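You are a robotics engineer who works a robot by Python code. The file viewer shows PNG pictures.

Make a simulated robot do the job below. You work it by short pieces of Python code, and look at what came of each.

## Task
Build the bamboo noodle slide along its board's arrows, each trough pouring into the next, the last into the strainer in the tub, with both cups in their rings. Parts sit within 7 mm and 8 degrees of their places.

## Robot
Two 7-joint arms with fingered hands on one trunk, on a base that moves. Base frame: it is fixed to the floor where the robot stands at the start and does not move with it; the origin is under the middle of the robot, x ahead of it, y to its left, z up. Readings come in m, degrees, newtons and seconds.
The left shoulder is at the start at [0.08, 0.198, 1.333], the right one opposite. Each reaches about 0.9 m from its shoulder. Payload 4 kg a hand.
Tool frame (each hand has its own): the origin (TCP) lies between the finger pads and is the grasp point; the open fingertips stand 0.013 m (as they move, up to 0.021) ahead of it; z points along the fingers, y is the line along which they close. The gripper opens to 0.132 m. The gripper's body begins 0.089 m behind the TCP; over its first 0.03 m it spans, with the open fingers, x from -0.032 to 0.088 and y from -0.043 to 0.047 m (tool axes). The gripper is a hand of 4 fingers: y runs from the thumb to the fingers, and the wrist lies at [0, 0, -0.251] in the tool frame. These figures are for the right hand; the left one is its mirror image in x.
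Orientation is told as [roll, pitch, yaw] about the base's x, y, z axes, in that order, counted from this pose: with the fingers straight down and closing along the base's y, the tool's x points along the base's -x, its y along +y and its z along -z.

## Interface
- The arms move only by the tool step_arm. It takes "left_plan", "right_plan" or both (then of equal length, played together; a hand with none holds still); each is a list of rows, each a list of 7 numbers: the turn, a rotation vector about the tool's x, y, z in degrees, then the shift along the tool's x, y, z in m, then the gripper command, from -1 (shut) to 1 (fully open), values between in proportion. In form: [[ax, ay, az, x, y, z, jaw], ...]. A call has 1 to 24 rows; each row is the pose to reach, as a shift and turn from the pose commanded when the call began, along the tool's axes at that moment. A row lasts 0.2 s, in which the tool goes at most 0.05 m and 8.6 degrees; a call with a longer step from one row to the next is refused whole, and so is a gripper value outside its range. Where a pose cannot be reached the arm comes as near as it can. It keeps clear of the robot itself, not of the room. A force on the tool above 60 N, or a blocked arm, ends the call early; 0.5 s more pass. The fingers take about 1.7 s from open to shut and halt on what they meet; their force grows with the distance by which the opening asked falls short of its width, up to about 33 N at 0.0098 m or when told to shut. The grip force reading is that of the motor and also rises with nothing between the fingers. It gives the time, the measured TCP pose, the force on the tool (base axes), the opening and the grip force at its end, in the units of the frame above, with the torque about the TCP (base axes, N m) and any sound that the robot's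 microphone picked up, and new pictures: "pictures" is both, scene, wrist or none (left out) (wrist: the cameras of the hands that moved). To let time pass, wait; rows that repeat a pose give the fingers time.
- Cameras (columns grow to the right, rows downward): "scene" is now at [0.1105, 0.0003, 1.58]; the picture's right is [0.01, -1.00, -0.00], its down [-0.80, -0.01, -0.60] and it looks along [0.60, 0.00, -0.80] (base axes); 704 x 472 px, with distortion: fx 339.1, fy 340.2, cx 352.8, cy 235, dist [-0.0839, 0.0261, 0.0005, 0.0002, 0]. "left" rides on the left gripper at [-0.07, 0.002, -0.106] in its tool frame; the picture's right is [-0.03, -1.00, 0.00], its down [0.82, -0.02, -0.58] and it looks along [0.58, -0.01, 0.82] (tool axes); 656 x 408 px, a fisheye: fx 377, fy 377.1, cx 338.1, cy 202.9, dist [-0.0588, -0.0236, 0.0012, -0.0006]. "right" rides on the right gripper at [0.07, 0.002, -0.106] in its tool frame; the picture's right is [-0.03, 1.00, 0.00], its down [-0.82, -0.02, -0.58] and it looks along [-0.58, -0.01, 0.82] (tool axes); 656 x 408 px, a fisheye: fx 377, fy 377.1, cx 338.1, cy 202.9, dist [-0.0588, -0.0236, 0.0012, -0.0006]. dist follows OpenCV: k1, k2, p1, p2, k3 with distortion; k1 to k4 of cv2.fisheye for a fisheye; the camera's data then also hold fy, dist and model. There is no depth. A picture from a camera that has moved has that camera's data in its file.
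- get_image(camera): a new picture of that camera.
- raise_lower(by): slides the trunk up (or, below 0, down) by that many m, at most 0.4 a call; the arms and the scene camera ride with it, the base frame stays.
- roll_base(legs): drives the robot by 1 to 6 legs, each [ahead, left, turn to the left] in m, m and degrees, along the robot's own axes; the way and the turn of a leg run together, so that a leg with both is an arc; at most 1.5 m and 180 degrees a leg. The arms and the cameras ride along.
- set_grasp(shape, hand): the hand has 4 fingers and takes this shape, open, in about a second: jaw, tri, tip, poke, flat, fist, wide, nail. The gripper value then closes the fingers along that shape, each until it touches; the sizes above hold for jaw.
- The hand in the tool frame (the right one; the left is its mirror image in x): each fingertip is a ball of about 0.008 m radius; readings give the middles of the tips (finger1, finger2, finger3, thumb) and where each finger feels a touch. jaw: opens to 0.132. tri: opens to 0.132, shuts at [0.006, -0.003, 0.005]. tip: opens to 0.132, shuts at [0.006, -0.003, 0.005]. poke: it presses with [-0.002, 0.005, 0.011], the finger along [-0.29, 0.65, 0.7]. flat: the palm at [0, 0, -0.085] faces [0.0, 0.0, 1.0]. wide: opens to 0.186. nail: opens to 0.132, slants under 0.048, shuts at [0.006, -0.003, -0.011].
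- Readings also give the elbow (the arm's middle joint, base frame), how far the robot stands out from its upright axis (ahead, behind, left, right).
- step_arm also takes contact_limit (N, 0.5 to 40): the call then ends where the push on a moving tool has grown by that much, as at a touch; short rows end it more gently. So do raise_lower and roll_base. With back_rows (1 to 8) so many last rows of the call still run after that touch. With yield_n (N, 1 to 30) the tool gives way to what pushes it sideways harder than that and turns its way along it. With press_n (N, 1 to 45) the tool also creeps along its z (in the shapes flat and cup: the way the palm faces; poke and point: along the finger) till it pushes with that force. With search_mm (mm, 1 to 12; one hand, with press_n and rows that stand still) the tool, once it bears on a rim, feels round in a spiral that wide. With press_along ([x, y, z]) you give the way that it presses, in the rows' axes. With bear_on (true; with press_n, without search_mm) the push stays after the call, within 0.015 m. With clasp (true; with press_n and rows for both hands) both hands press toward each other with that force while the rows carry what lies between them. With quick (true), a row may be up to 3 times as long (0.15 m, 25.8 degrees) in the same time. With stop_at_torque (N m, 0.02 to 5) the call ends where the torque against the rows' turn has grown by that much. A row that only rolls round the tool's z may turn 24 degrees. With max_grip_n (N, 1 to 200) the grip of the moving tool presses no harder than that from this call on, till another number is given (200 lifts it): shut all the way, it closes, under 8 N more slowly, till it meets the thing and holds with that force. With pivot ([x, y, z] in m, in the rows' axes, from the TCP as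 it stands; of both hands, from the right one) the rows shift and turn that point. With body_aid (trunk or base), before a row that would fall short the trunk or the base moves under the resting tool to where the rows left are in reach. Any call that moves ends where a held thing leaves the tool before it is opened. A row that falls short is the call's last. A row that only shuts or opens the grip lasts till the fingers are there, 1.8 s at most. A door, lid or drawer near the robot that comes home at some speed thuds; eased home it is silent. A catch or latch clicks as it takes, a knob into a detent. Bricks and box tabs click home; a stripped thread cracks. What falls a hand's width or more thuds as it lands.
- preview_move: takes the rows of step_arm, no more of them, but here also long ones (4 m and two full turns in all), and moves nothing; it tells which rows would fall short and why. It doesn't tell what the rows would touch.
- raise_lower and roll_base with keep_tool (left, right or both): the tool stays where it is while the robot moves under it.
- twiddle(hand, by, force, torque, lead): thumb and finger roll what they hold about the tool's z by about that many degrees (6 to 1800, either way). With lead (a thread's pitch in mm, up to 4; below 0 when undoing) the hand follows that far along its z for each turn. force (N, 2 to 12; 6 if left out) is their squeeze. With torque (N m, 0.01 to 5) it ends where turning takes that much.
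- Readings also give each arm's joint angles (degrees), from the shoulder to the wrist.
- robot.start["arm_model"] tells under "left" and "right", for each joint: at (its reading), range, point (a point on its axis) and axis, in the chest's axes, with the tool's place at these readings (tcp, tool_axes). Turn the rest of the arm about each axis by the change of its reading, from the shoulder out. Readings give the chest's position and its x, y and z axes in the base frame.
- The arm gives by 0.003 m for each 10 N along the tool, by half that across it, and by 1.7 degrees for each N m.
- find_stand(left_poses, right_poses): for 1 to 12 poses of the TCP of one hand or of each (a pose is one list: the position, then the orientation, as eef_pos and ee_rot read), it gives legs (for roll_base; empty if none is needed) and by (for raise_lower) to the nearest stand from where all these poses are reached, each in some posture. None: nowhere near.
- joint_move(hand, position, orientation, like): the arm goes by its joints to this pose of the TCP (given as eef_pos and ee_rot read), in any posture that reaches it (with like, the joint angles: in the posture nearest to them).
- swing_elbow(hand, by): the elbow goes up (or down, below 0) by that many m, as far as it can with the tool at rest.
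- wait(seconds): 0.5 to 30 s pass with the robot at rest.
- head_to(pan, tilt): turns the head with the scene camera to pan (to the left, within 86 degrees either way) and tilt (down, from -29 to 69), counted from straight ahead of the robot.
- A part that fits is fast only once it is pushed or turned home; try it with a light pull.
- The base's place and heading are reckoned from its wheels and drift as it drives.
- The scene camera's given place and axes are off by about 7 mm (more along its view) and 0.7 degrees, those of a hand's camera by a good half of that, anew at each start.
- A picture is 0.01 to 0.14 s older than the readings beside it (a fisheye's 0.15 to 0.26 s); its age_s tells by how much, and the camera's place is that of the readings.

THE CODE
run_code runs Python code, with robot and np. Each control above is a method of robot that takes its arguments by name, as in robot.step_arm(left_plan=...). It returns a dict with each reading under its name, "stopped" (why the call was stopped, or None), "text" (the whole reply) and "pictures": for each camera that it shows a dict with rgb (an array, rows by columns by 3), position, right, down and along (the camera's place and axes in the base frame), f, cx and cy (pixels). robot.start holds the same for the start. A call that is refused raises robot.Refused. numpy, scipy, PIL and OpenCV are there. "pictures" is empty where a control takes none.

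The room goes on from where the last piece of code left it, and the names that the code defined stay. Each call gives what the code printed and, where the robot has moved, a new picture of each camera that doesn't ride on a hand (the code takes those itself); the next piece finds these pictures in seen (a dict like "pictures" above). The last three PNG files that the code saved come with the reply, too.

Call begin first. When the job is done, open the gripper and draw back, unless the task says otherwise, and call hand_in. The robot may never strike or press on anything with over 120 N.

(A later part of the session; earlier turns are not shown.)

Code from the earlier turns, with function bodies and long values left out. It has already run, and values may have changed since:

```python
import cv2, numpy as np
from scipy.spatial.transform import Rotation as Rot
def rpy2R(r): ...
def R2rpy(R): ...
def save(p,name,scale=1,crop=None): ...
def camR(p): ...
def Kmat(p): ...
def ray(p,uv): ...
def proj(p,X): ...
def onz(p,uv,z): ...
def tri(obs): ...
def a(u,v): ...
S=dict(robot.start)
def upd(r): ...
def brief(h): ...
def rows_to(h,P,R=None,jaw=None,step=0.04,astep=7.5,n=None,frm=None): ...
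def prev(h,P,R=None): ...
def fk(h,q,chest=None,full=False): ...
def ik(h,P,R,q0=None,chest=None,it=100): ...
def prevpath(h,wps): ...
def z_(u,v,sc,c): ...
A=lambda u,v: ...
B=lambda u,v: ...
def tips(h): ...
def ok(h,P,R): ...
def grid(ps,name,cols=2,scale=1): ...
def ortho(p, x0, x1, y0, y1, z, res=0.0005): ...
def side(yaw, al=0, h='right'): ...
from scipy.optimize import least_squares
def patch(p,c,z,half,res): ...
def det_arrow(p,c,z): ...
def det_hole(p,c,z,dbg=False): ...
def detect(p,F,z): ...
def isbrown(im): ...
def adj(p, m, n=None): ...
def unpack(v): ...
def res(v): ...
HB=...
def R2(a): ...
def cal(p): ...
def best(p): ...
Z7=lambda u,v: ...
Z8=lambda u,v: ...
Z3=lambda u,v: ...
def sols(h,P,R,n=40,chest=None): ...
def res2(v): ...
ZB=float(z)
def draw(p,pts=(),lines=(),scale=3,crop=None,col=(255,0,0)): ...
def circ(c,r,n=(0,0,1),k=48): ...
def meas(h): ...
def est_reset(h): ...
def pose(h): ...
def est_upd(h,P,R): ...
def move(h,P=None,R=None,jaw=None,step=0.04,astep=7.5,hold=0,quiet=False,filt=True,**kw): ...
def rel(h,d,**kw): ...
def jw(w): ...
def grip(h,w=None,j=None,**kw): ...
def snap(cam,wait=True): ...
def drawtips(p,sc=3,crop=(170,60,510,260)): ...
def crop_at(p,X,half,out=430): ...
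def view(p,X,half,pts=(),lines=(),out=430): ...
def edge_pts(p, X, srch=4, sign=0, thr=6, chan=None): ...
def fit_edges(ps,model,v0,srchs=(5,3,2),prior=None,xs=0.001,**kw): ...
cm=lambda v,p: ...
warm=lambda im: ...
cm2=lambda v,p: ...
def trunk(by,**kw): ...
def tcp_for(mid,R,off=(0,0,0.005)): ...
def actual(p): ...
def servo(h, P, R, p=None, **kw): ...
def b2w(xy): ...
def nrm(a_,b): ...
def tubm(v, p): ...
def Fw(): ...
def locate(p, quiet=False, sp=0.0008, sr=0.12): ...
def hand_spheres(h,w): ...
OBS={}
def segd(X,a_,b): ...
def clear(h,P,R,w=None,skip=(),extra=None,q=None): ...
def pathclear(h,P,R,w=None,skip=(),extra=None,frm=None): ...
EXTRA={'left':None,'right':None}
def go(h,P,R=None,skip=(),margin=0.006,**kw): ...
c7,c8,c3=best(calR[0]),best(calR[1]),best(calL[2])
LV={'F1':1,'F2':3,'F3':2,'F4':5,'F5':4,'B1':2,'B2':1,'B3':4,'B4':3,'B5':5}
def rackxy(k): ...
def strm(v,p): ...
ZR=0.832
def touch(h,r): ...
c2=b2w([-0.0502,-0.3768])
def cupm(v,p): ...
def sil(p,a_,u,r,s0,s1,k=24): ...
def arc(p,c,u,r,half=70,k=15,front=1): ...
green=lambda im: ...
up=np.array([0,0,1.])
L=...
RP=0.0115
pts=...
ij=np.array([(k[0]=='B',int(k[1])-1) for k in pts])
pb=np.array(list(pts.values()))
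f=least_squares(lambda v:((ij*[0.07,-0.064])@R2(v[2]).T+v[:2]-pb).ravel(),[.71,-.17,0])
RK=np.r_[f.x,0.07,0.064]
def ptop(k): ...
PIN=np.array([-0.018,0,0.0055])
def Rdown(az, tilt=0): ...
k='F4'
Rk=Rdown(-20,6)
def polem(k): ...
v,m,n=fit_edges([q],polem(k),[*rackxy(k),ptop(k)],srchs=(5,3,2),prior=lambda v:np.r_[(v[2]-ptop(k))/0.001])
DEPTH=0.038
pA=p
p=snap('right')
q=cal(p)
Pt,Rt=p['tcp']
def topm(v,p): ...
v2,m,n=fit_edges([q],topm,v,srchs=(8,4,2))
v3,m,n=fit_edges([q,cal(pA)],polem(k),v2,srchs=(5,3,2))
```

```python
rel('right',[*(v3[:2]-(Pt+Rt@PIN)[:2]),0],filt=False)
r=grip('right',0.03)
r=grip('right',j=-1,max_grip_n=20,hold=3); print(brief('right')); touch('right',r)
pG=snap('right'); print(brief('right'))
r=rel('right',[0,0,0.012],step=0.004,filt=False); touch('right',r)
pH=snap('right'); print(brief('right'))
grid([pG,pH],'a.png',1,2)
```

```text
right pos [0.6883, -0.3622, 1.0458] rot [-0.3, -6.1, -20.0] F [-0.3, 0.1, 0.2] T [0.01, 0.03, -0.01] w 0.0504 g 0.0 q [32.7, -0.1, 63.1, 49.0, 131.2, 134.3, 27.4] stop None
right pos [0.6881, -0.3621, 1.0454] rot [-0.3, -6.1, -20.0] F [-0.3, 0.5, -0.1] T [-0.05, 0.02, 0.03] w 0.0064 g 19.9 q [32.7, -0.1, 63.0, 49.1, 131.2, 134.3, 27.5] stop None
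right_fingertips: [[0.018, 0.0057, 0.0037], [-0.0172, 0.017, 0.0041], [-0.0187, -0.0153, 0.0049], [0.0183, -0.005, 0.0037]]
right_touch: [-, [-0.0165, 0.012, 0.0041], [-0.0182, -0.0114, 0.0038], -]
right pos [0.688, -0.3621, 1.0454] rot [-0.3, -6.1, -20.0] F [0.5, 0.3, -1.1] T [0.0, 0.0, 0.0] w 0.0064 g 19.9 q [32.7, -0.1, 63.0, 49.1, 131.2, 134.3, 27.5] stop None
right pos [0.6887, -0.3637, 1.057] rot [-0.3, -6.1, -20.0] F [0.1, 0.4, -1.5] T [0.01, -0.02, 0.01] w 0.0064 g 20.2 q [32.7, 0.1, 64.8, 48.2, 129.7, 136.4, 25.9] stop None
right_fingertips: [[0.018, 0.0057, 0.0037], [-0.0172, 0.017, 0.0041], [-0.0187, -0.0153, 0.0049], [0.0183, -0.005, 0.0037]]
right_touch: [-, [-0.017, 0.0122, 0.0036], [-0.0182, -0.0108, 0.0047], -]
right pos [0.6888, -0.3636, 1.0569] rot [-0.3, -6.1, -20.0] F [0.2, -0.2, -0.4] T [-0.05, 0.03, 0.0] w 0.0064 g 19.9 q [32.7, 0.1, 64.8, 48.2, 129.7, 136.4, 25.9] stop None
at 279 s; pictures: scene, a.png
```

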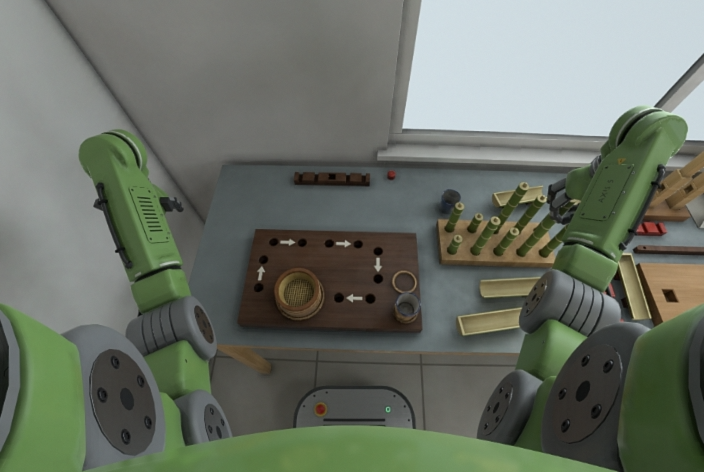

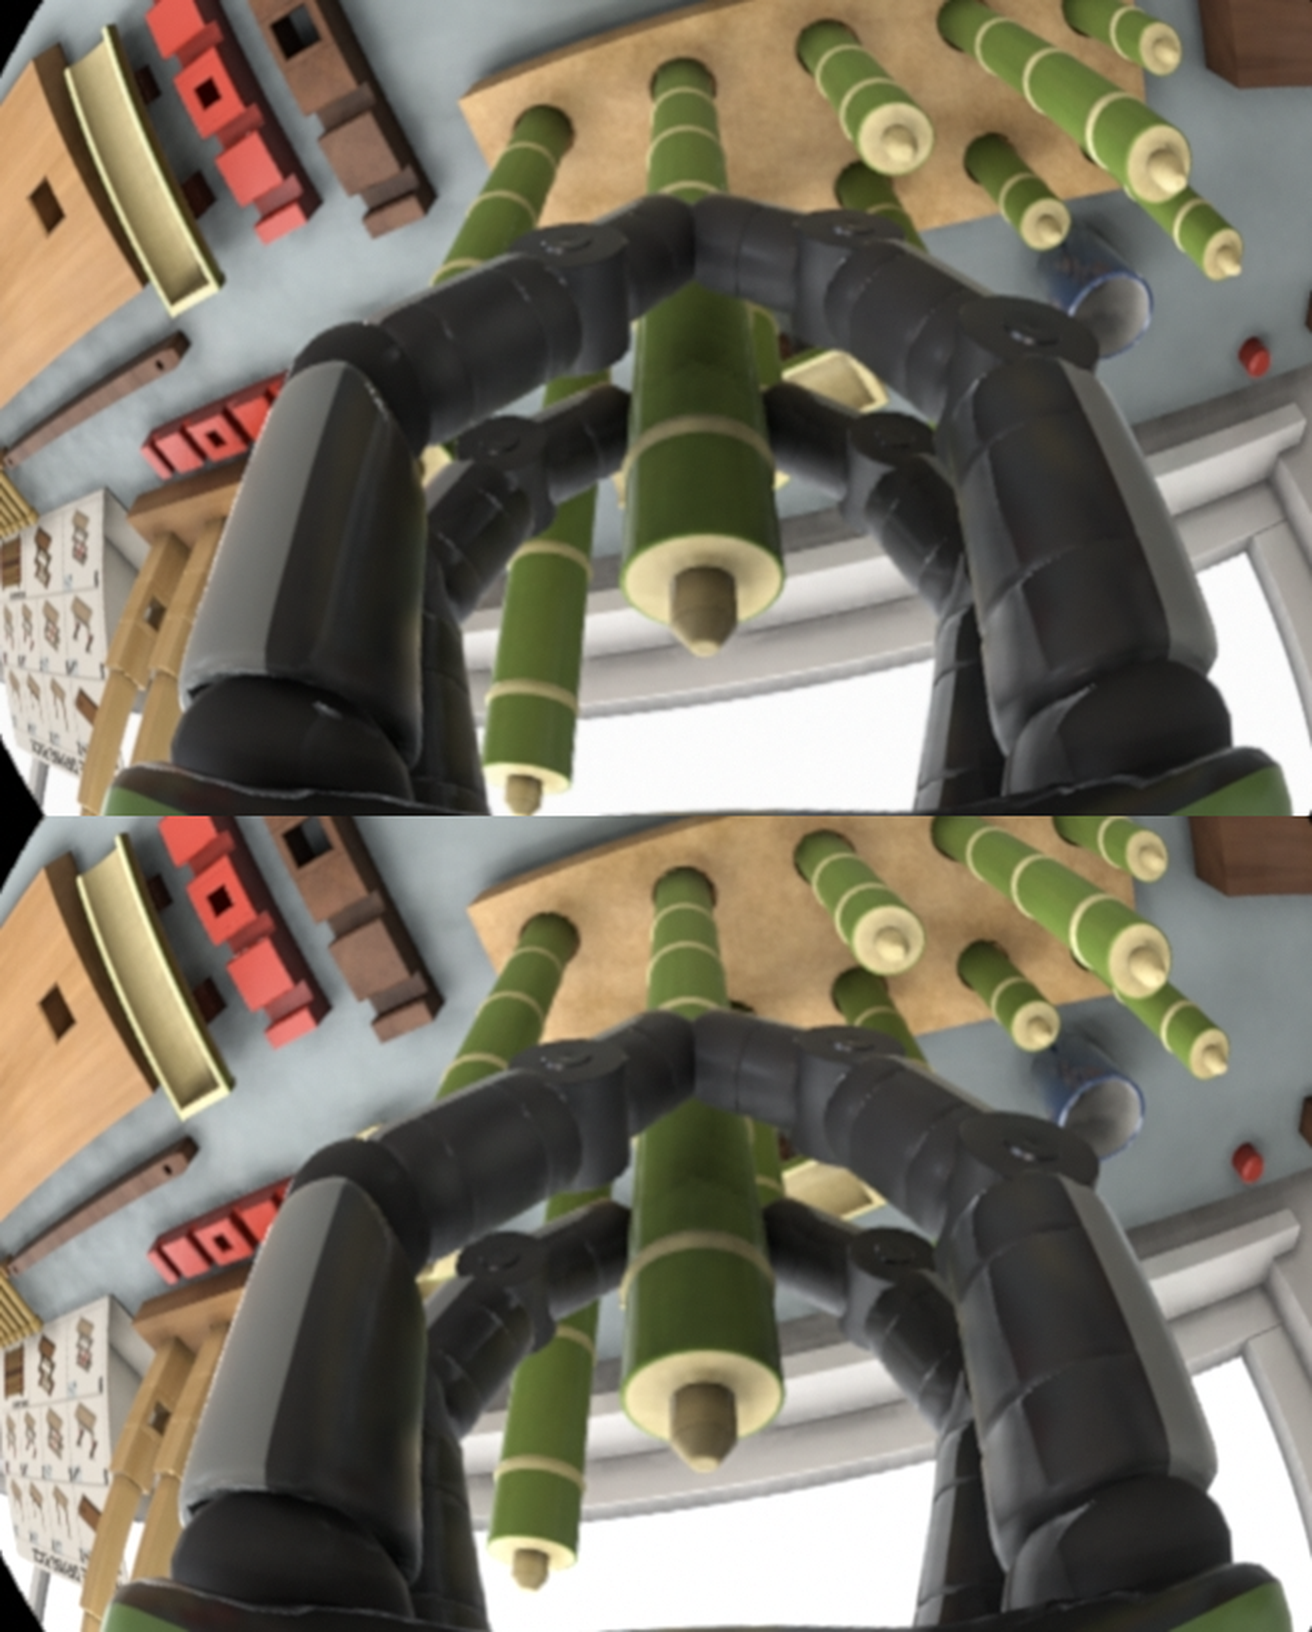

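```python
r=rel('right',[0,0,0.043],step=0.005,filt=False,contact_limit=6); touch('right',r)
p=snap('right'); q=cal(p); Pt,Rt=p['tcp']
def heldm(L,Lt=None):
    # v: top centre (3), tilt (2); L: number of nodes; silhouettes and top disc
    def m(v,p):
        u=-nrm(v[3],v[4]); top=v[:3]; Ltot=0.091+0.045*(L-1) if Lt is None else Lt
        return sil(p,top,u,RP,0.004,Ltot-0.004,60)+[circ(top,RP,u,40)]
    return m
v0=np.r_[v3[:2],ptop(k)+0.055,0,0]
v,m,n=fit_edges([q],lambda v,p:[circ(v[:3],RP,k=40)],v0[:3],srchs=(10,5,2)); print(v,m,n)
v,m,n=fit_edges([q],heldm(5),np.r_[v,0,0],srchs=(4,3,2),xs=[.001]*3+[.004]*2,prior=lambda v:v[3:]/0.02); print(v,m,n)
u=-nrm(*v[3:])
save(draw(q,[],heldm(5)(v,q)+[arc(q,v[:3]+u*(0.02+0.045*i),u,0.012) for i in range(5)]+[arc(q,v[:3]+u*0.271,u,RP)],5,(270,0,420,340)),'a.png')
s=snap('scene'); save(s,'b.png',5,(470,120,680,300))
```

```text
right pos [0.6878, -0.3631, 1.0999] rot [-0.3, -6.1, -20.0] F [-0.5, -0.7, 0.1] T [-0.02, -0.01, 0.03] w 0.0064 g 19.6 q [32.8, 0.9, 72.1, 44.1, 123.9, 144.2, 20.2] stop None
right_fingertips: [[0.018, 0.0057, 0.0037], [-0.0172, 0.017, 0.0041], [-0.0187, -0.0153, 0.0049], [0.0183, -0.005, 0.0037]]
right_touch: [-, [-0.0172, 0.012, 0.0044], [-0.0178, -0.0113, 0.0038], -]
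[ 0.7029 -0.3672  1.1368] 0.20622389566418636 34
[ 0.7025 -0.367   1.1373 -0.0042  0.0093] 0.3400508209215779 122
at 286 s; pictures: scene, a.png, b.png
```

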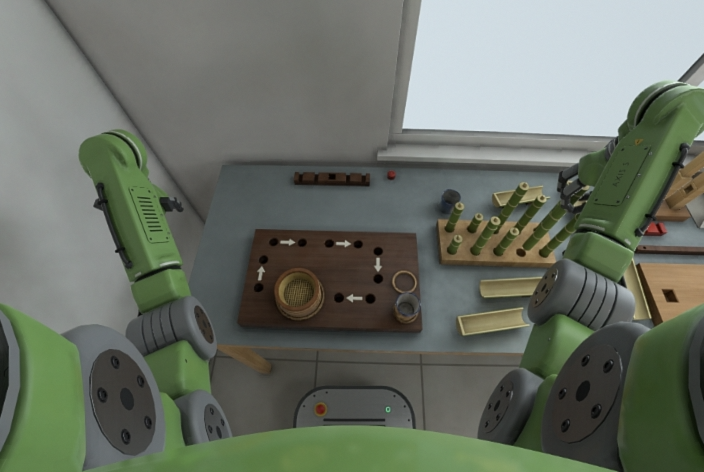

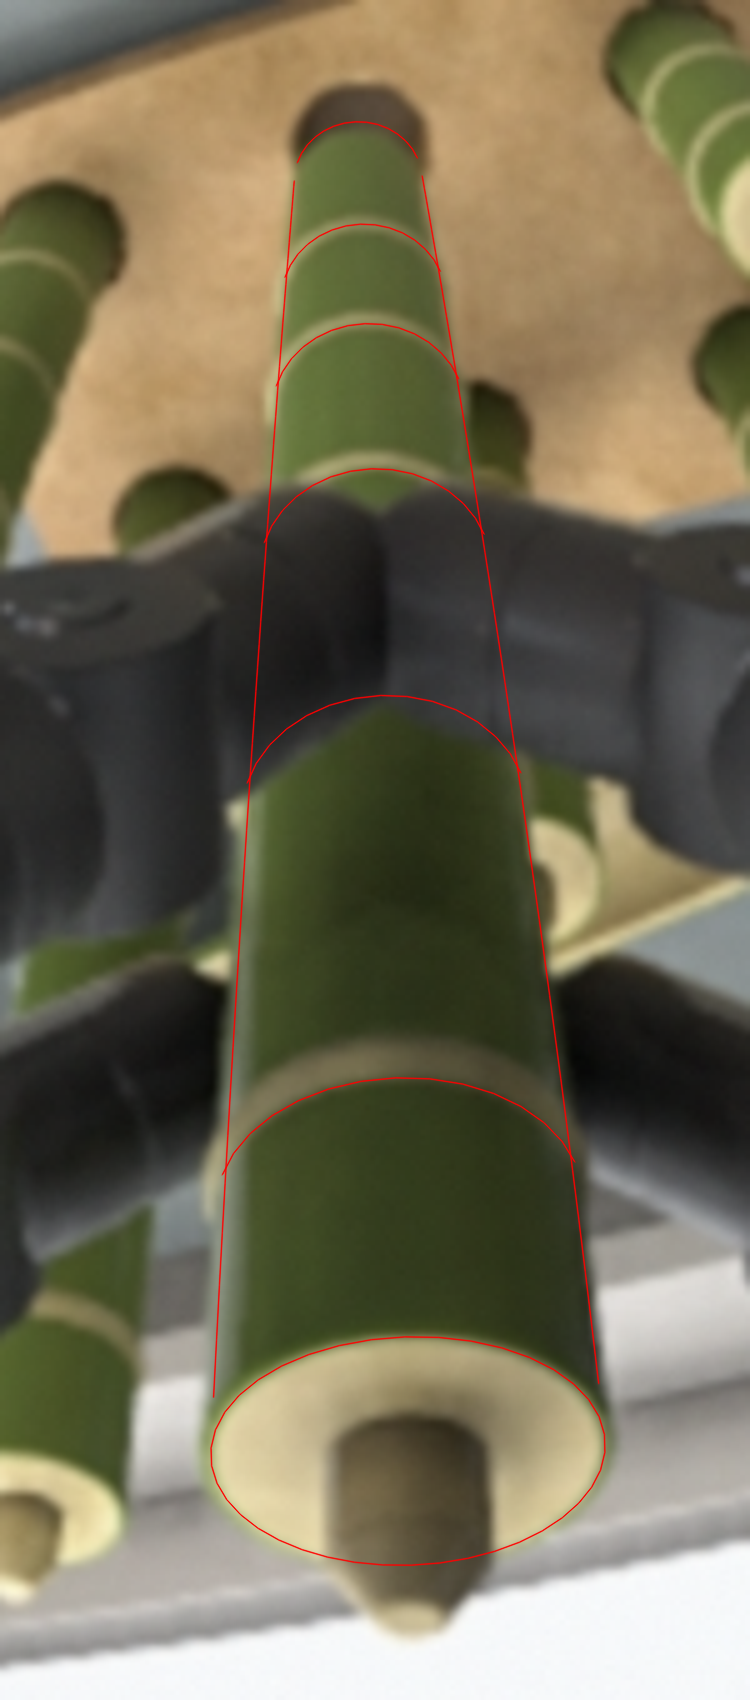

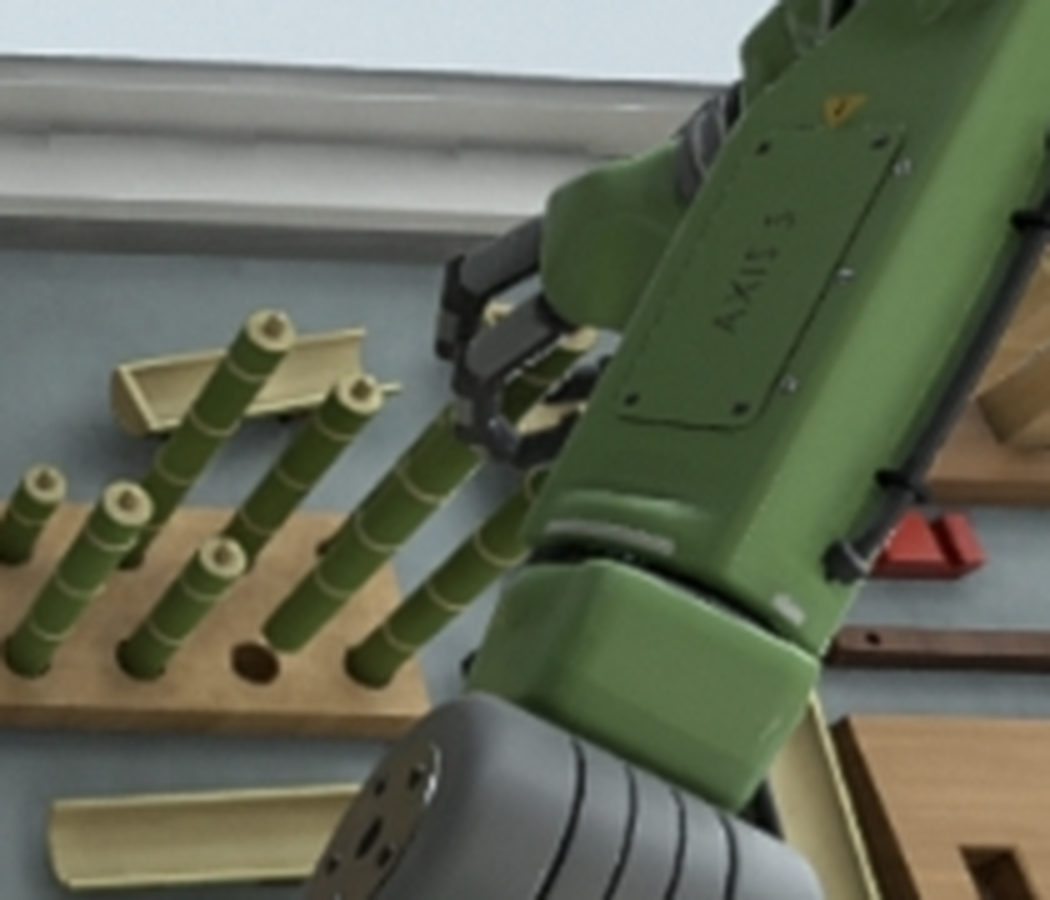

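```python
HW=lambda i:b2w(HB[i])
HELD={}
def setheld(q,v,Ltot):
    Pt,Rt=q['tcp']; u=-nrm(*v[3:]); HELD.update(top=Rt.T@(v[:3]-Pt),u=Rt.T@u,L=Ltot)
    EXTRA['right']=np.array([[*(HELD['top']+HELD['u']*s),0.012] for s in np.arange(0,Ltot-0.008,0.012)])
def pole_pose(xy,zb,az,lean=0):
    # tool pose that puts the held pole upright with its foot at (xy,zb)
    R=Rdown(az,HELD['tilt']); u=R@HELD['u']; ax=np.cross(u,[0,0,-1.]); R=Rot.from_rotvec(ax).as_matrix()@R
    P=np.r_[xy,zb]-R@(HELD['top']+HELD['u']*HELD['L'])
    return P,R
setheld(q,v,0.271); HELD['tilt']=6; OBS.pop('F4')
zb=0.863
route=[((0.665,-0.365),-20),((0.670,-0.20),-10),((0.70,-0.11),0),((0.70,0.10),25),((0.69,0.32),45),(HW(0),50)]
wps=[pole_pose(xy,zb,az) for xy,az in route]
prevpath('right',wps)
fr=pose('right')
for w in wps: print(pathclear('right',*w,0.02,(),EXTRA['right'],fr),ik('right',*w)); fr=w
```

```text
every row is in reach
(0.04, 'F5', 54) (array([ 35.5102,  -8.1181,  78.5206,  47.2438, 122.6555, 146.7359,  15.7953]), np.float64(1.1001055774573003e-05))
(0.0148, 'F3', 54) (array([ 14.7216, -27.7312,  88.0454,  59.7232, 117.1776, 151.9776,  21.7916]), np.float64(1.4921158055158589e-06))
(0.0092, 'F1', 54) (array([  1.4996, -22.0717,  84.9737,  57.0539, 117.0438, 151.7007,  25.0792]), np.float64(2.9515245723503385e-05))
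(0.0425, 'F1', 54) (array([-25.31  ,  -8.2648,  76.5916,  50.5527, 119.0226, 149.0524,  28.9935]), np.float64(2.5923282648058132e-05))
(0.0392, 'tub', 54) (array([-45.5428,  29.274 ,  45.209 ,  36.9186, 130.3679, 133.9423,  40.5969]), np.float64(3.167209772912838e-05))
(0.0381, 'tub', 54) (array([-53.7791,  17.4367,  55.1407,  42.5788, 124.931 , 141.0387,  38.6117]), np.float64(1.2541367923759961e-05))
at 289 s; pictures: scene
```

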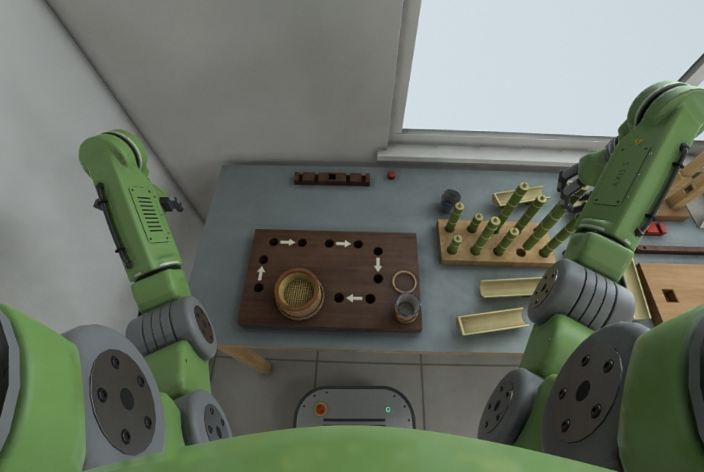

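```python
go('left',[0.69,0.56,0.98],[0,-8,75])
route=[((0.660,-0.365),-20),((0.664,-0.20),-10),((0.672,-0.14),-5),((0.70,-0.09),0),((0.70,0.10),25),((0.69,0.32),45),(HW(0),50)]
for xy,az in route: go('right',*pole_pose(xy,zb,az),step=0.025,astep=5)
pR=snap('right'); qR=locate(pR); pL=snap('left'); qL=locate(pL)
def held_now(q):
    Pt,Rt=q['tcp']; u=Rt@HELD['u']; return np.r_[Pt+Rt@HELD['top'],u[0]/u[2],u[1]/u[2]]
v=held_now(qR); u=-nrm(*v[3:]); foot=v[:3]+u*HELD['L']; print(v,foot,HW(0))
def polelines(q,v,Lt):
    u=-nrm(*v[3:]); return sil(q,v[:3],u,0.012,0,Lt)+[arc(q,v[:3]+u*Lt,u,0.012,90)]
grid([view(q,foot,0.045,[],polelines(q,v,HELD['L'])+[circ([*HW(0),ZB],0.0145)],650) for q in (qR,qL)],'a.png')
grid([pR,pL],'b.png')
```

```text
clear (0.2341, 'tub', 18) left pos [0.6891, 0.5586, 0.9782] rot [-0.1, -7.7, 74.8] F [-0.2, -0.2, 0.3] T [0.03, 0.01, -0.01] w 0.1302 g 0.1 q [30.1, 2.7, 47.6, 55.8, 130.7, 125.1, -90.1] stop None
clear (0.04, 'F5', 54) right pos [0.6443, -0.3611, 1.0997] rot [0.1, -6.1, -19.9] F [-0.2, -0.1, 0.0] T [-0.01, -0.01, 0.0] w 0.0064 g 19.8 q [36.0, -10.2, 80.4, 47.6, 123.1, 146.4, 15.5] stop None
clear (0.0202, 'F3', 54) right pos [0.6488, -0.197, 1.0956] rot [0.0, -5.8, -9.9] F [0.6, -0.2, 0.1] T [0.0, 0.01, -0.02] w 0.0064 g 20.2 q [14.9, -29.6, 88.0, 62.1, 116.6, 152.6, 21.0] stop None
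clear (0.0217, 'F1', 54) right pos [0.6568, -0.1399, 1.0993] rot [-0.2, -5.6, -5.1] F [-0.6, -0.2, -1.2] T [0.02, -0.03, 0.02] w 0.0064 g 20.0 q [5.7, -29.8, 87.9, 62.7, 114.5, 154.1, 23.7] stop None
clear (0.0302, 'F1', 54) right pos [0.6853, -0.0919, 1.0972] rot [0.1, -5.5, -0.1] F [-0.2, -0.2, -1.6] T [-0.03, -0.02, 0.01] w 0.0064 g 20.4 q [-1.2, -21.0, 83.1, 58.6, 115.3, 153.5, 26.2] stop None
clear (0.0622, 'F1', 53) right pos [0.6877, 0.0913, 1.0979] rot [0.1, -5.6, 24.8] F [0.3, 0.0, -0.9] T [0.01, 0.02, 0.0] w 0.0064 g 19.9 q [-24.9, -8.5, 75.2, 52.1, 119.5, 148.7, 29.1] stop None
clear (0.0392, 'tub', 54) right pos [0.6803, 0.3091, 1.0966] rot [0.2, -5.6, 45.2] F [-0.8, 0.4, 0.4] T [-0.02, 0.03, -0.01] w 0.0064 g 19.7 q [-45.3, 28.5, 44.2, 39.0, 130.3, 134.3, 40.0] stop None
clear (0.0381, 'tub', 54) right pos [0.5985, 0.3327, 1.0973] rot [-0.2, -5.8, 50.0] F [-0.4, -0.4, -1.0] T [0.03, 0.02, 0.03] w 0.0064 g 20.0 q [-53.7, 17.0, 53.4, 44.9, 124.8, 141.0, 38.5] stop None
locate [1, 2, 3, 11] rot [-0.04 -0.03  0.  ] mm [ 0.3 -0.3  0. ] rms 0.48
locate [0, 1, 2, 3, 4, 10, 11] rot [-0.13  0.   -0.  ] mm [ 0.  -0.8  0.7] rms 0.93
[ 0.6066  0.3428  1.1339 -0.002   0.0007] [0.6071 0.3426 0.8629] [0.6047 0.3432]
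at 312 s; pictures: scene, a.png, b.png
```

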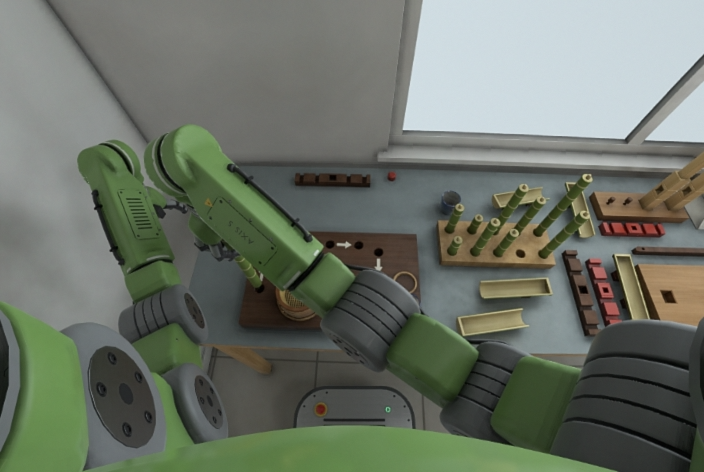

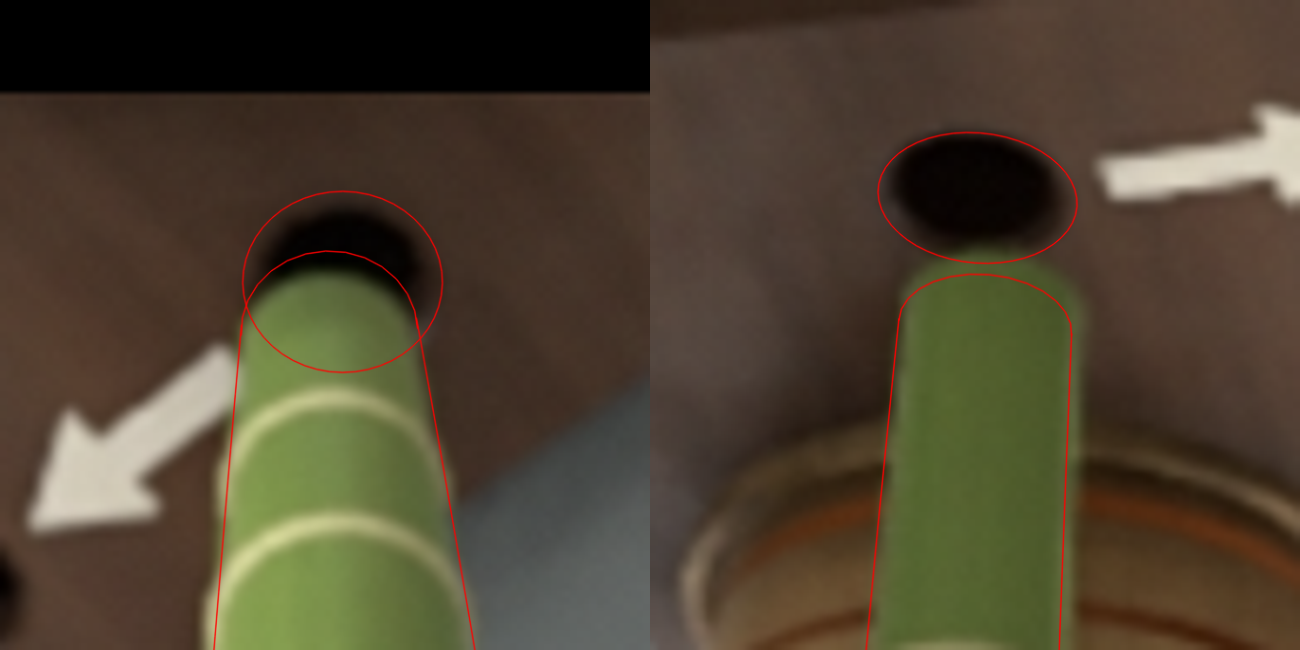

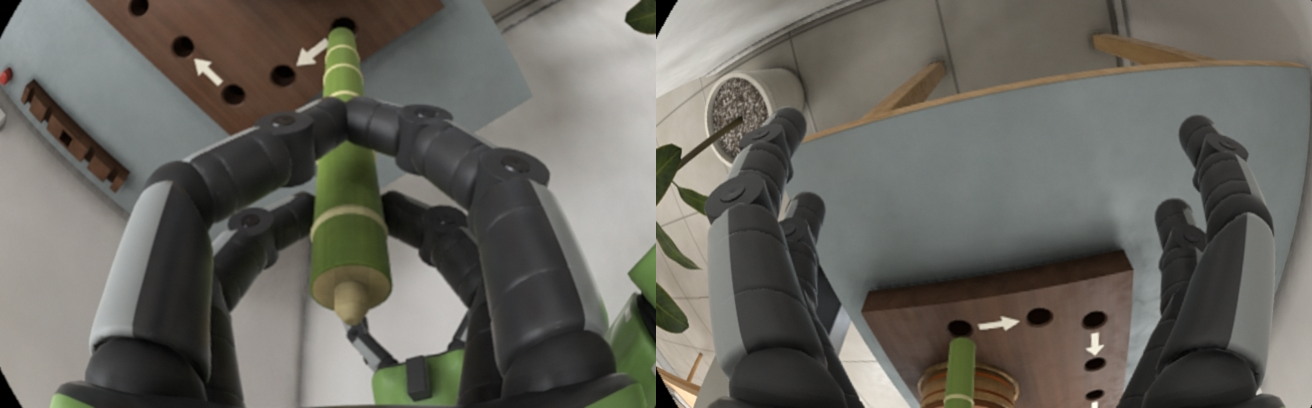

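```python
RO=0.012
def fit_held(qs,v0,Lt,freeL=False,tp=0.02):
    def m(v,p):
        u=-nrm(v[3],v[4]); top=v[:3]; L_=v[5]
        out=sil(p,top,u,RO,max(0.004,L_-0.11),L_-0.004,40)+[arc(p,top+u*L_,u,RO,65,15)]
        return out
    v=np.r_[v0[:5],Lt]
    # top disc from the holding camera
    c,m1,n1=fit_edges([qs[0]],lambda c,p:[circ(c,RP,-nrm(*v0[3:5]),40)],v0[:3],srchs=(6,3,2)); v[:3]=c
    pri=lambda w:np.r_[(w[:3]-c)/0.0001,(w[3:5]-v0[3:5])/tp,(w[5]-Lt)/(0.01 if freeL else 0.0002)]
    v,m2,n2=fit_edges(qs,m,v,srchs=(5,3,2),xs=[.001]*3+[.004]*2+[.001],prior=pri,chan=green,thr=4)
    return v,(round(m1,2),n1,round(m2,2),n2)
v6,st=fit_held([qR,qL],v,0.271,True); v=v6[:5]; Lt=v6[5]; foot=v[:3]-nrm(*v[3:])*Lt; print(v6,st,foot,HW(0))
v7,st=fit_held([qR],v,Lt); print('right only',v7,st,v7[:3]-nrm(*v7[3:5])*Lt)
grid([view(q,foot,0.045,[],polelines(q,v,Lt)+[circ([*HW(0),ZB],0.0145)],650) for q in (qR,qL)],'a.png')
```

```text
[ 0.6052  0.3411  1.1351 -0.015  -0.014   0.274 ] (0.28, 34, 0.29, 160) [0.6093 0.3449 0.8612] [0.6047 0.3432]
right only [ 0.606   0.3421  1.1342 -0.0131 -0.0108  0.274 ] (0.26, 34, 0.33, 96) [0.6096 0.3451 0.8603]
at 312 s; pictures: a.png
```

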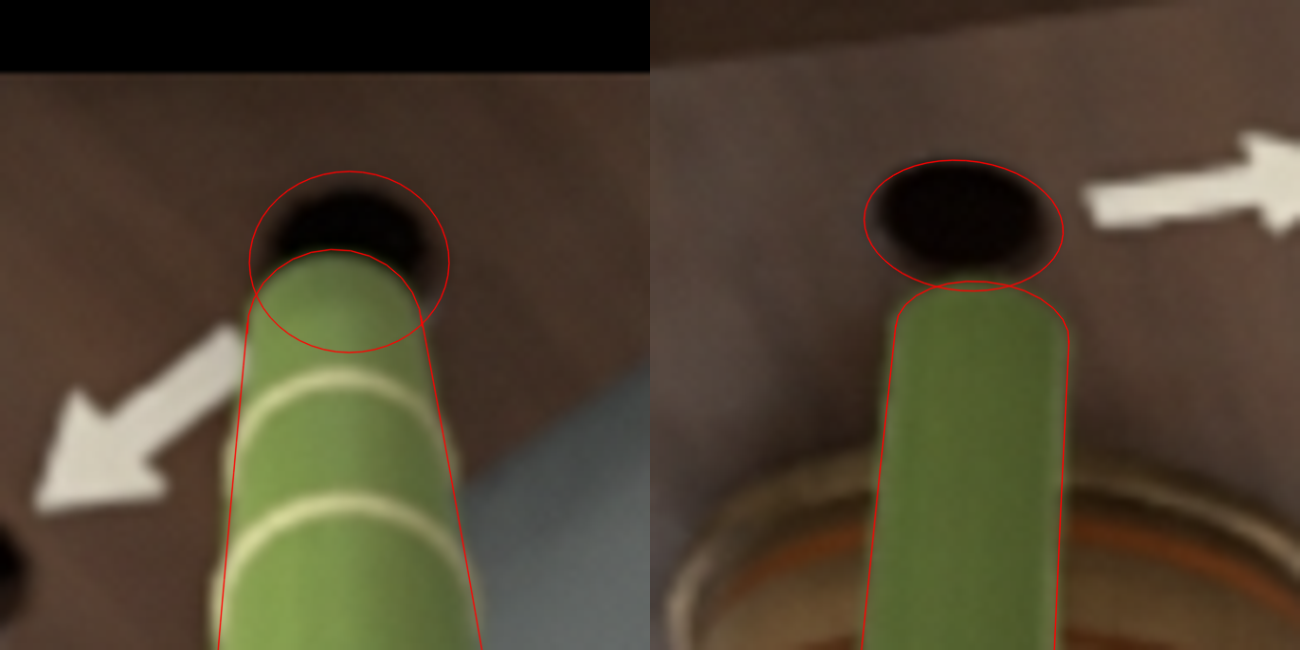

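```python
def align(q,v,Lt,xy,zb):
    # turn and shift the tool so that the measured pole is upright with its foot at xy,zb
    Pt,Rt=q['tcp']; u=-nrm(*v[3:5]); dR=Rot.from_rotvec(np.cross(u,[0,0,-1.])).as_matrix(); foot=v[:3]+u*Lt
    Pn=np.r_[xy,zb]-dR@(foot-Pt); Pe,Re=q['est']
    return move('right',Pe+Pn-Pt,dR@Re,filt=False,step=0.008,quiet=True)
setheld(qR,v,Lt)
align(qR,v,Lt,HW(0),ZB+0.006)
pR=snap('right'); qR=locate(pR); pL=snap('left'); qL=locate(pL)
v6,st=fit_held([qR,qL],held_now(qR),Lt); v=v6[:5]; foot=v[:3]-nrm(*v[3:])*Lt; print(v6,st,foot,HW(0),(foot[:2]-HW(0))*1000)
grid([view(q,foot,0.045,[],polelines(q,v,Lt)+[circ([*HW(0),ZB],0.0145)],650) for q in (qR,qL)],'a.png')
```

```text
locate [1, 2, 3, 4, 11] rot [-0.03  0.1   0.  ] mm [-0.8 -0.2 -0.4] rms 0.6
locate [1, 2, 3, 4, 10, 11] rot [-0.13 -0.02 -0.02] mm [-0.1 -0.4  0.8] rms 0.84
[0.6053 0.3432 1.1172 0.0043 0.0038 0.2754] (0.31, 35, 0.43, 172) [0.6041 0.3422 0.8433] [0.6047 0.3432] [-0.6391 -0.978 ]
at 318 s; pictures: scene, a.png
```

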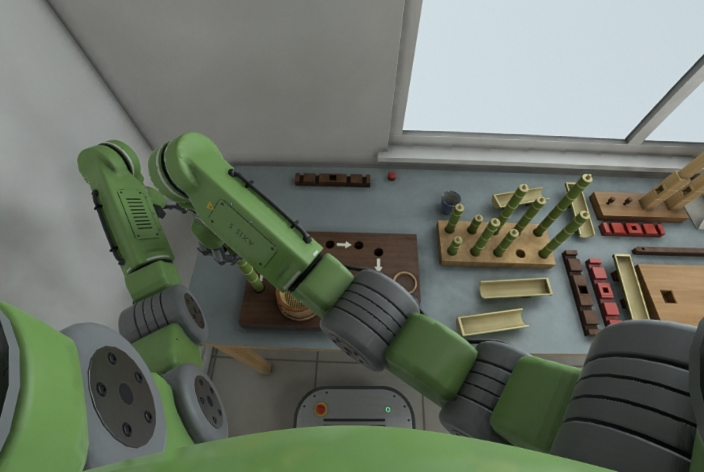

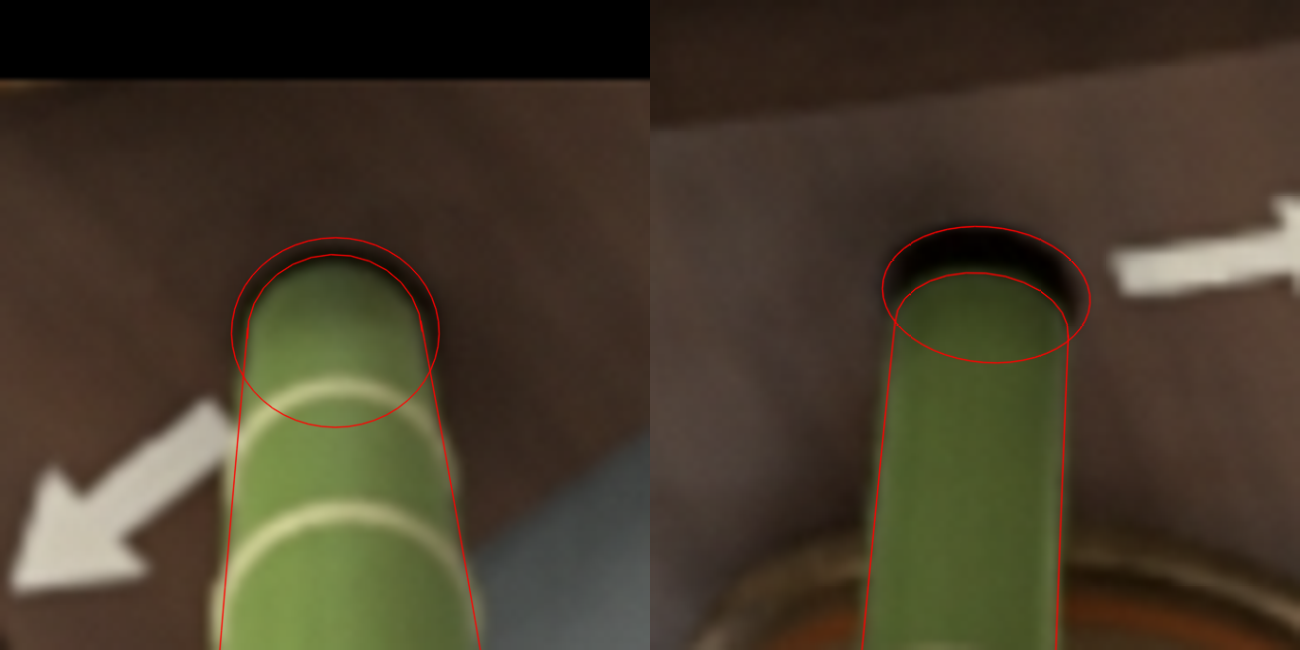

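```python
z0=pose('right')[0][2]; fz0=foot[2]
r=rel('right',[0.0003,0.0004,-0.044],step=0.002,contact_limit=4,filt=False); touch('right',r)
pR=snap('right'); qR=locate(pR); pL=snap('left'); qL=locate(pL); print(brief('right'))
c,m1,n1=fit_edges([qR],lambda c,p:[circ(c,RP,up,40)],held_now(qR)[:3],srchs=(6,3,2)); print('top',c,'foot depth',ZB-(c[2]-Lt),HW(0))
grid([pR,pL],'a.png',1,2)
```

```text
right pos [0.5968, 0.332, 1.0477] rot [0.2, -4.4, 50.0] F [-0.6, -0.7, -1.2] T [-0.02, 0.05, -0.03] w 0.0065 g 19.9 q [-53.6, 17.3, 47.4, 44.6, 131.5, 132.1, 44.9] stop stopped in row 21 (right hand): the force on the tool changed by as much as was asked; the commanded pose now lies on the row's line, as far along as the tool got
right_fingertips: [[0.018, 0.0057, 0.0037], [-0.0172, 0.017, 0.0041], [-0.0184, -0.0161, 0.0049], [0.0183, -0.005, 0.0037]]
right_touch: [-, [-0.0171, 0.012, 0.0043], [-0.0174, -0.0098, 0.0043], -]
locate [1, 2, 3, 4, 11] rot [ 0.01 -0.01  0.08] mm [-0.   0.6  0.2] rms 0.57
locate [1, 2, 3, 4, 10, 11] rot [-0.13 -0.02 -0.02] mm [-0.1 -0.4  0.8] rms 0.86
right pos [0.5973, 0.3328, 1.0497] rot [0.2, -4.5, 50.0] F [0.0, -1.0, -1.9] T [-0.02, 0.02, 0.01] w 0.0065 g 20.3 q [-53.6, 17.1, 47.7, 44.6, 131.3, 132.3, 44.7] stop None
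top [0.6054 0.3425 1.0858] foot depth 0.02593570215271057 [0.6047 0.3432]
at 328 s; pictures: scene, a.png
```

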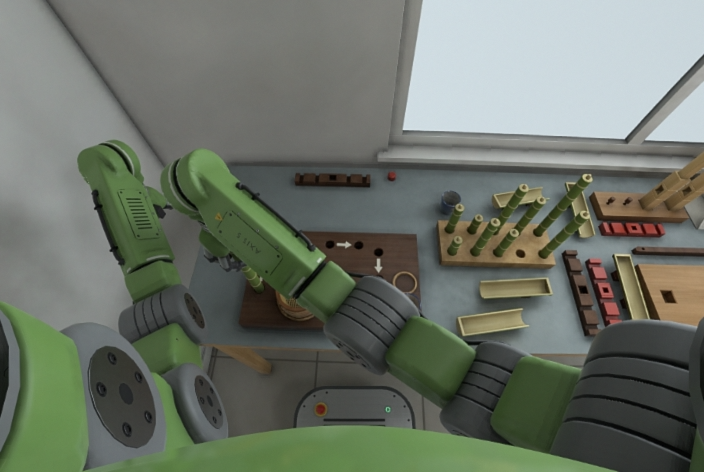

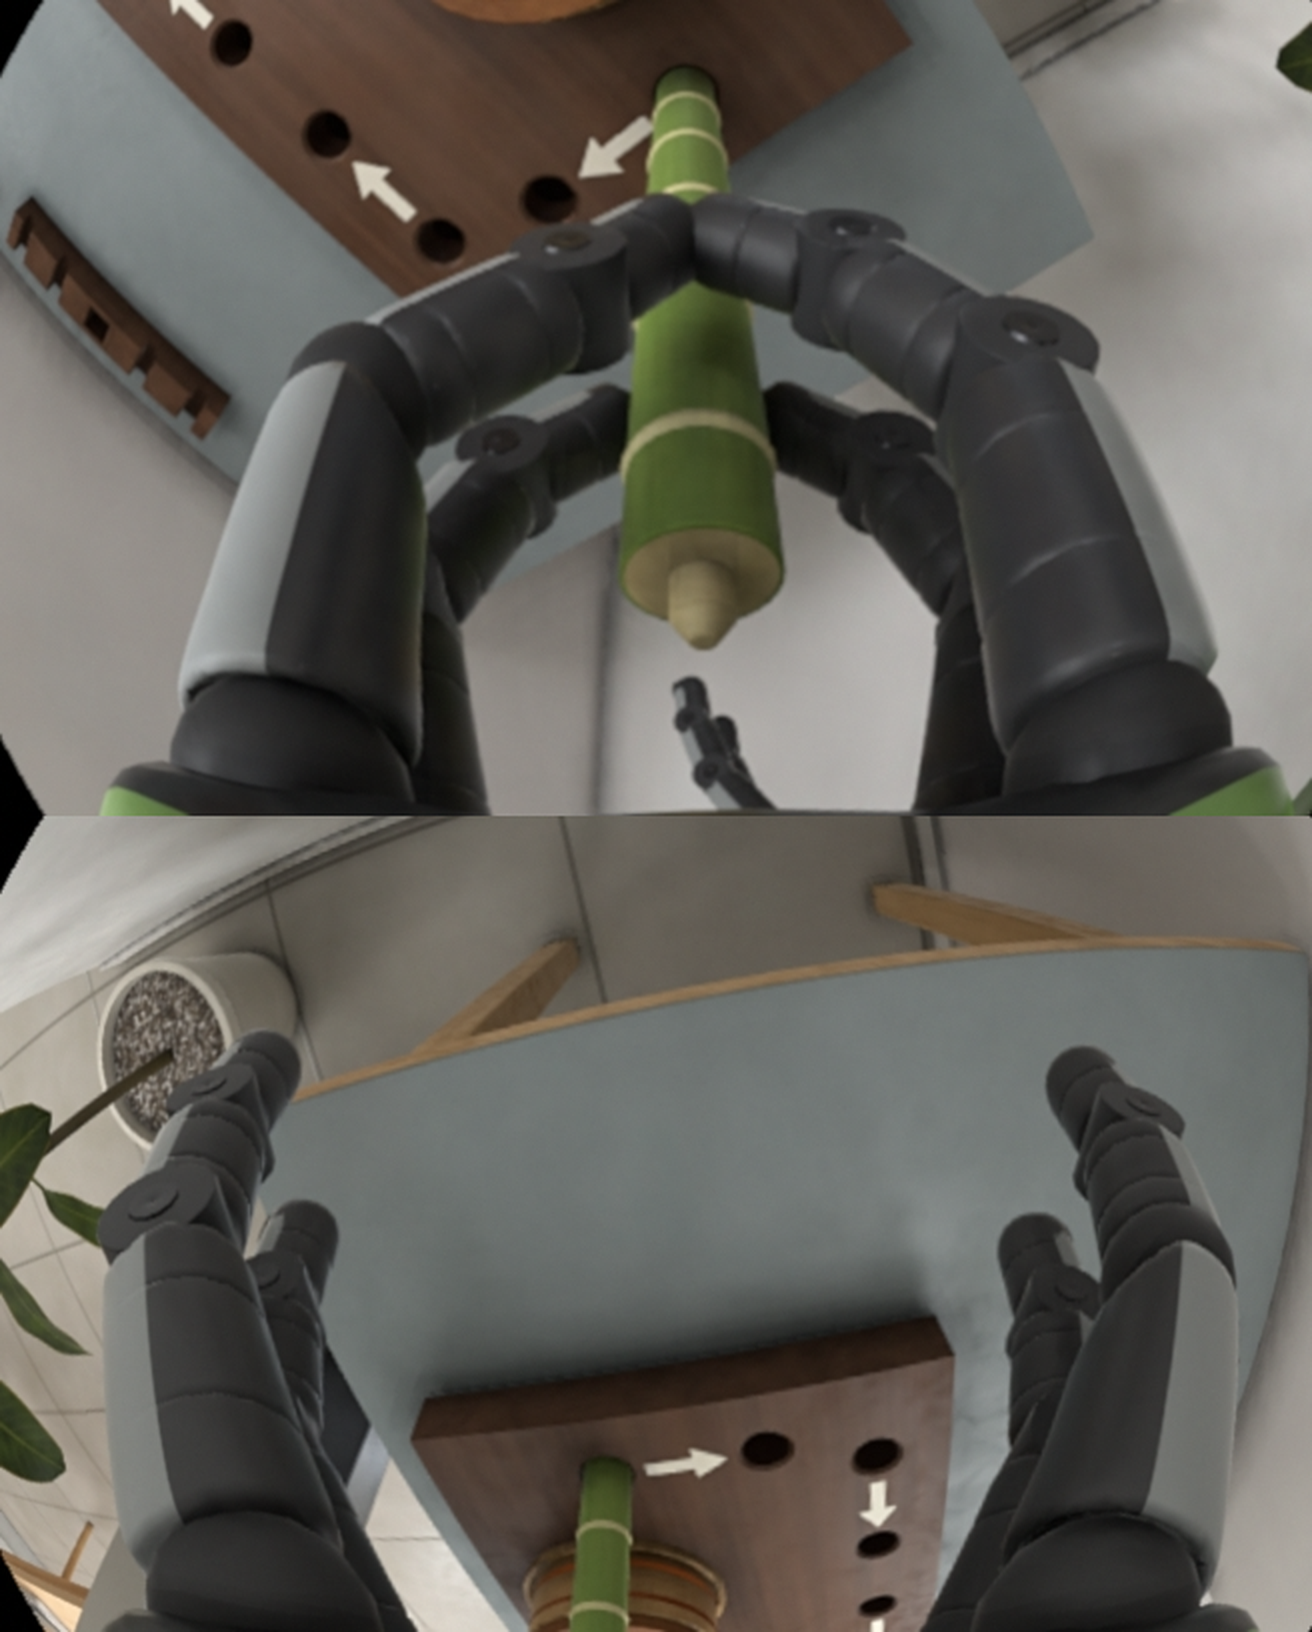

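```python
for i in range(4):
    r=rel('right',[0,0,-0.0015],filt=False,hold=2,quiet=True); print(S['right_eef_pos'],S['right_ft_force']); touch('right',r) if i==3 else None
    if S['right_ft_force'][2]>5: break
pR=snap('right'); qR=locate(pR); print(brief('right'))
c,m1,n1=fit_edges([qR],lambda c,p:[circ(c,RP,up,40)],held_now(qR)[:3],srchs=(6,3,2)); print('top',c,'foot depth',ZB-(c[2]-Lt),HW(0))
```

```text
[0.5966, 0.333, 1.0476] [-0.1, -0.6, -0.3]
[0.5966, 0.3334, 1.0467] [0.2, -0.6, 1.6]
[0.5969, 0.3338, 1.0465] [0.3, 0.2, 3.6]
[0.5977, 0.3332, 1.0468] [-0.1, 0.0, 7.1]
right_fingertips: [[0.018, 0.0057, 0.0037], [-0.0172, 0.017, 0.0041], [-0.0184, -0.0161, 0.0049], [0.0183, -0.005, 0.0037]]
right_touch: [-, [-0.0177, 0.0126, 0.0046], [-0.0191, -0.0099, 0.0038], -]
locate [1, 2, 3, 4, 11] rot [-0.09  0.03 -0.  ] mm [-0.5 -0.6  0. ] rms 0.6
right pos [0.5978, 0.3333, 1.0468] rot [0.3, -4.9, 50.0] F [-0.5, -0.2, 6.2] T [0.1, -0.08, 0.01] w 0.0065 g 20.3 q [-53.6, 17.0, 47.0, 45.2, 132.0, 131.3, 45.4] stop None
top [0.6057 0.3443 1.0836] foot depth 0.02811784420555663 [0.6047 0.3432]
at 336 s; pictures: scene
```

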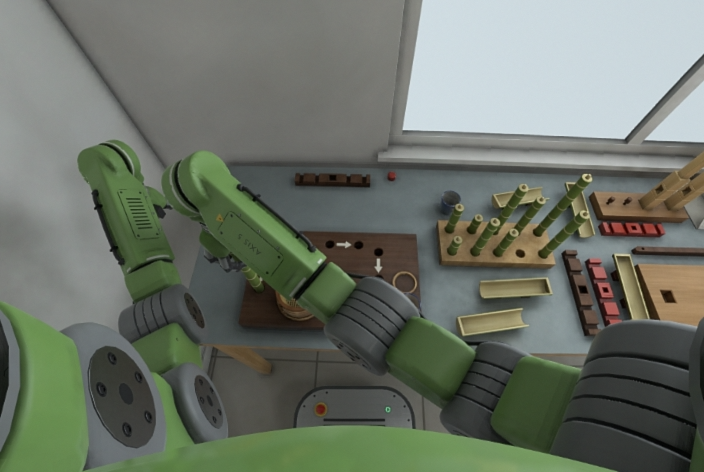

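```python
rel('right',[0,0,0.003],filt=False,quiet=True)
grip('right',0.05); EXTRA['right']=None
pR=snap('right'); qR=locate(pR); pL=snap('left'); qL=locate(pL)
def standm(Ltop):
    # v: foot xy at board level, top xyz
    def m(v,p):
        a_=np.r_[v[:2],ZB]; u=v[2:5]-a_; Lx=np.linalg.norm(u)
        return sil(p,a_,u,RO,0.008,Lx-0.004,50)+[circ(v[2:5],RP,u,40)]
    return m
v,m,n=fit_edges([qR,qL],standm(0),np.r_[HW(0),c],srchs=(5,3,2)); print(v,m,n,(v[:2]-HW(0))*1000,(v[2:4]-HW(0))*1000)
grid([draw(q,[],standm(0)(v,q),1) for q in(qR,qL)],'a.png',1,2)
OBS['P0']=([*HW(0),ZB],[*HW(0),v[4]+0.004],0.012)
rel('right',[0,0,0.085],step=0.02)
```

```text
locate [1, 3, 4, 11] rot [-0.   -0.01  0.05] mm [0.2 0.2 0. ] rms 0.56
locate [1, 2, 3, 4, 10, 11] rot [-0.13 -0.02 -0.02] mm [-0.1 -0.4  0.8] rms 0.86
[0.6043 0.3428 0.6052 0.3441 1.0848] 0.3822928724390615 164 [-0.4324 -0.3795] [0.4251 0.9484]
right pos [0.5974, 0.3331, 1.1311] rot [0.2, -4.6, 49.9] F [-0.4, 0.3, 0.1] T [-0.01, 0.0, -0.02] w 0.0504 g 0.2 q [-53.6, 19.5, 59.4, 37.7, 121.0, 146.4, 34.4] stop None
at 342 s; pictures: scene, a.png
```

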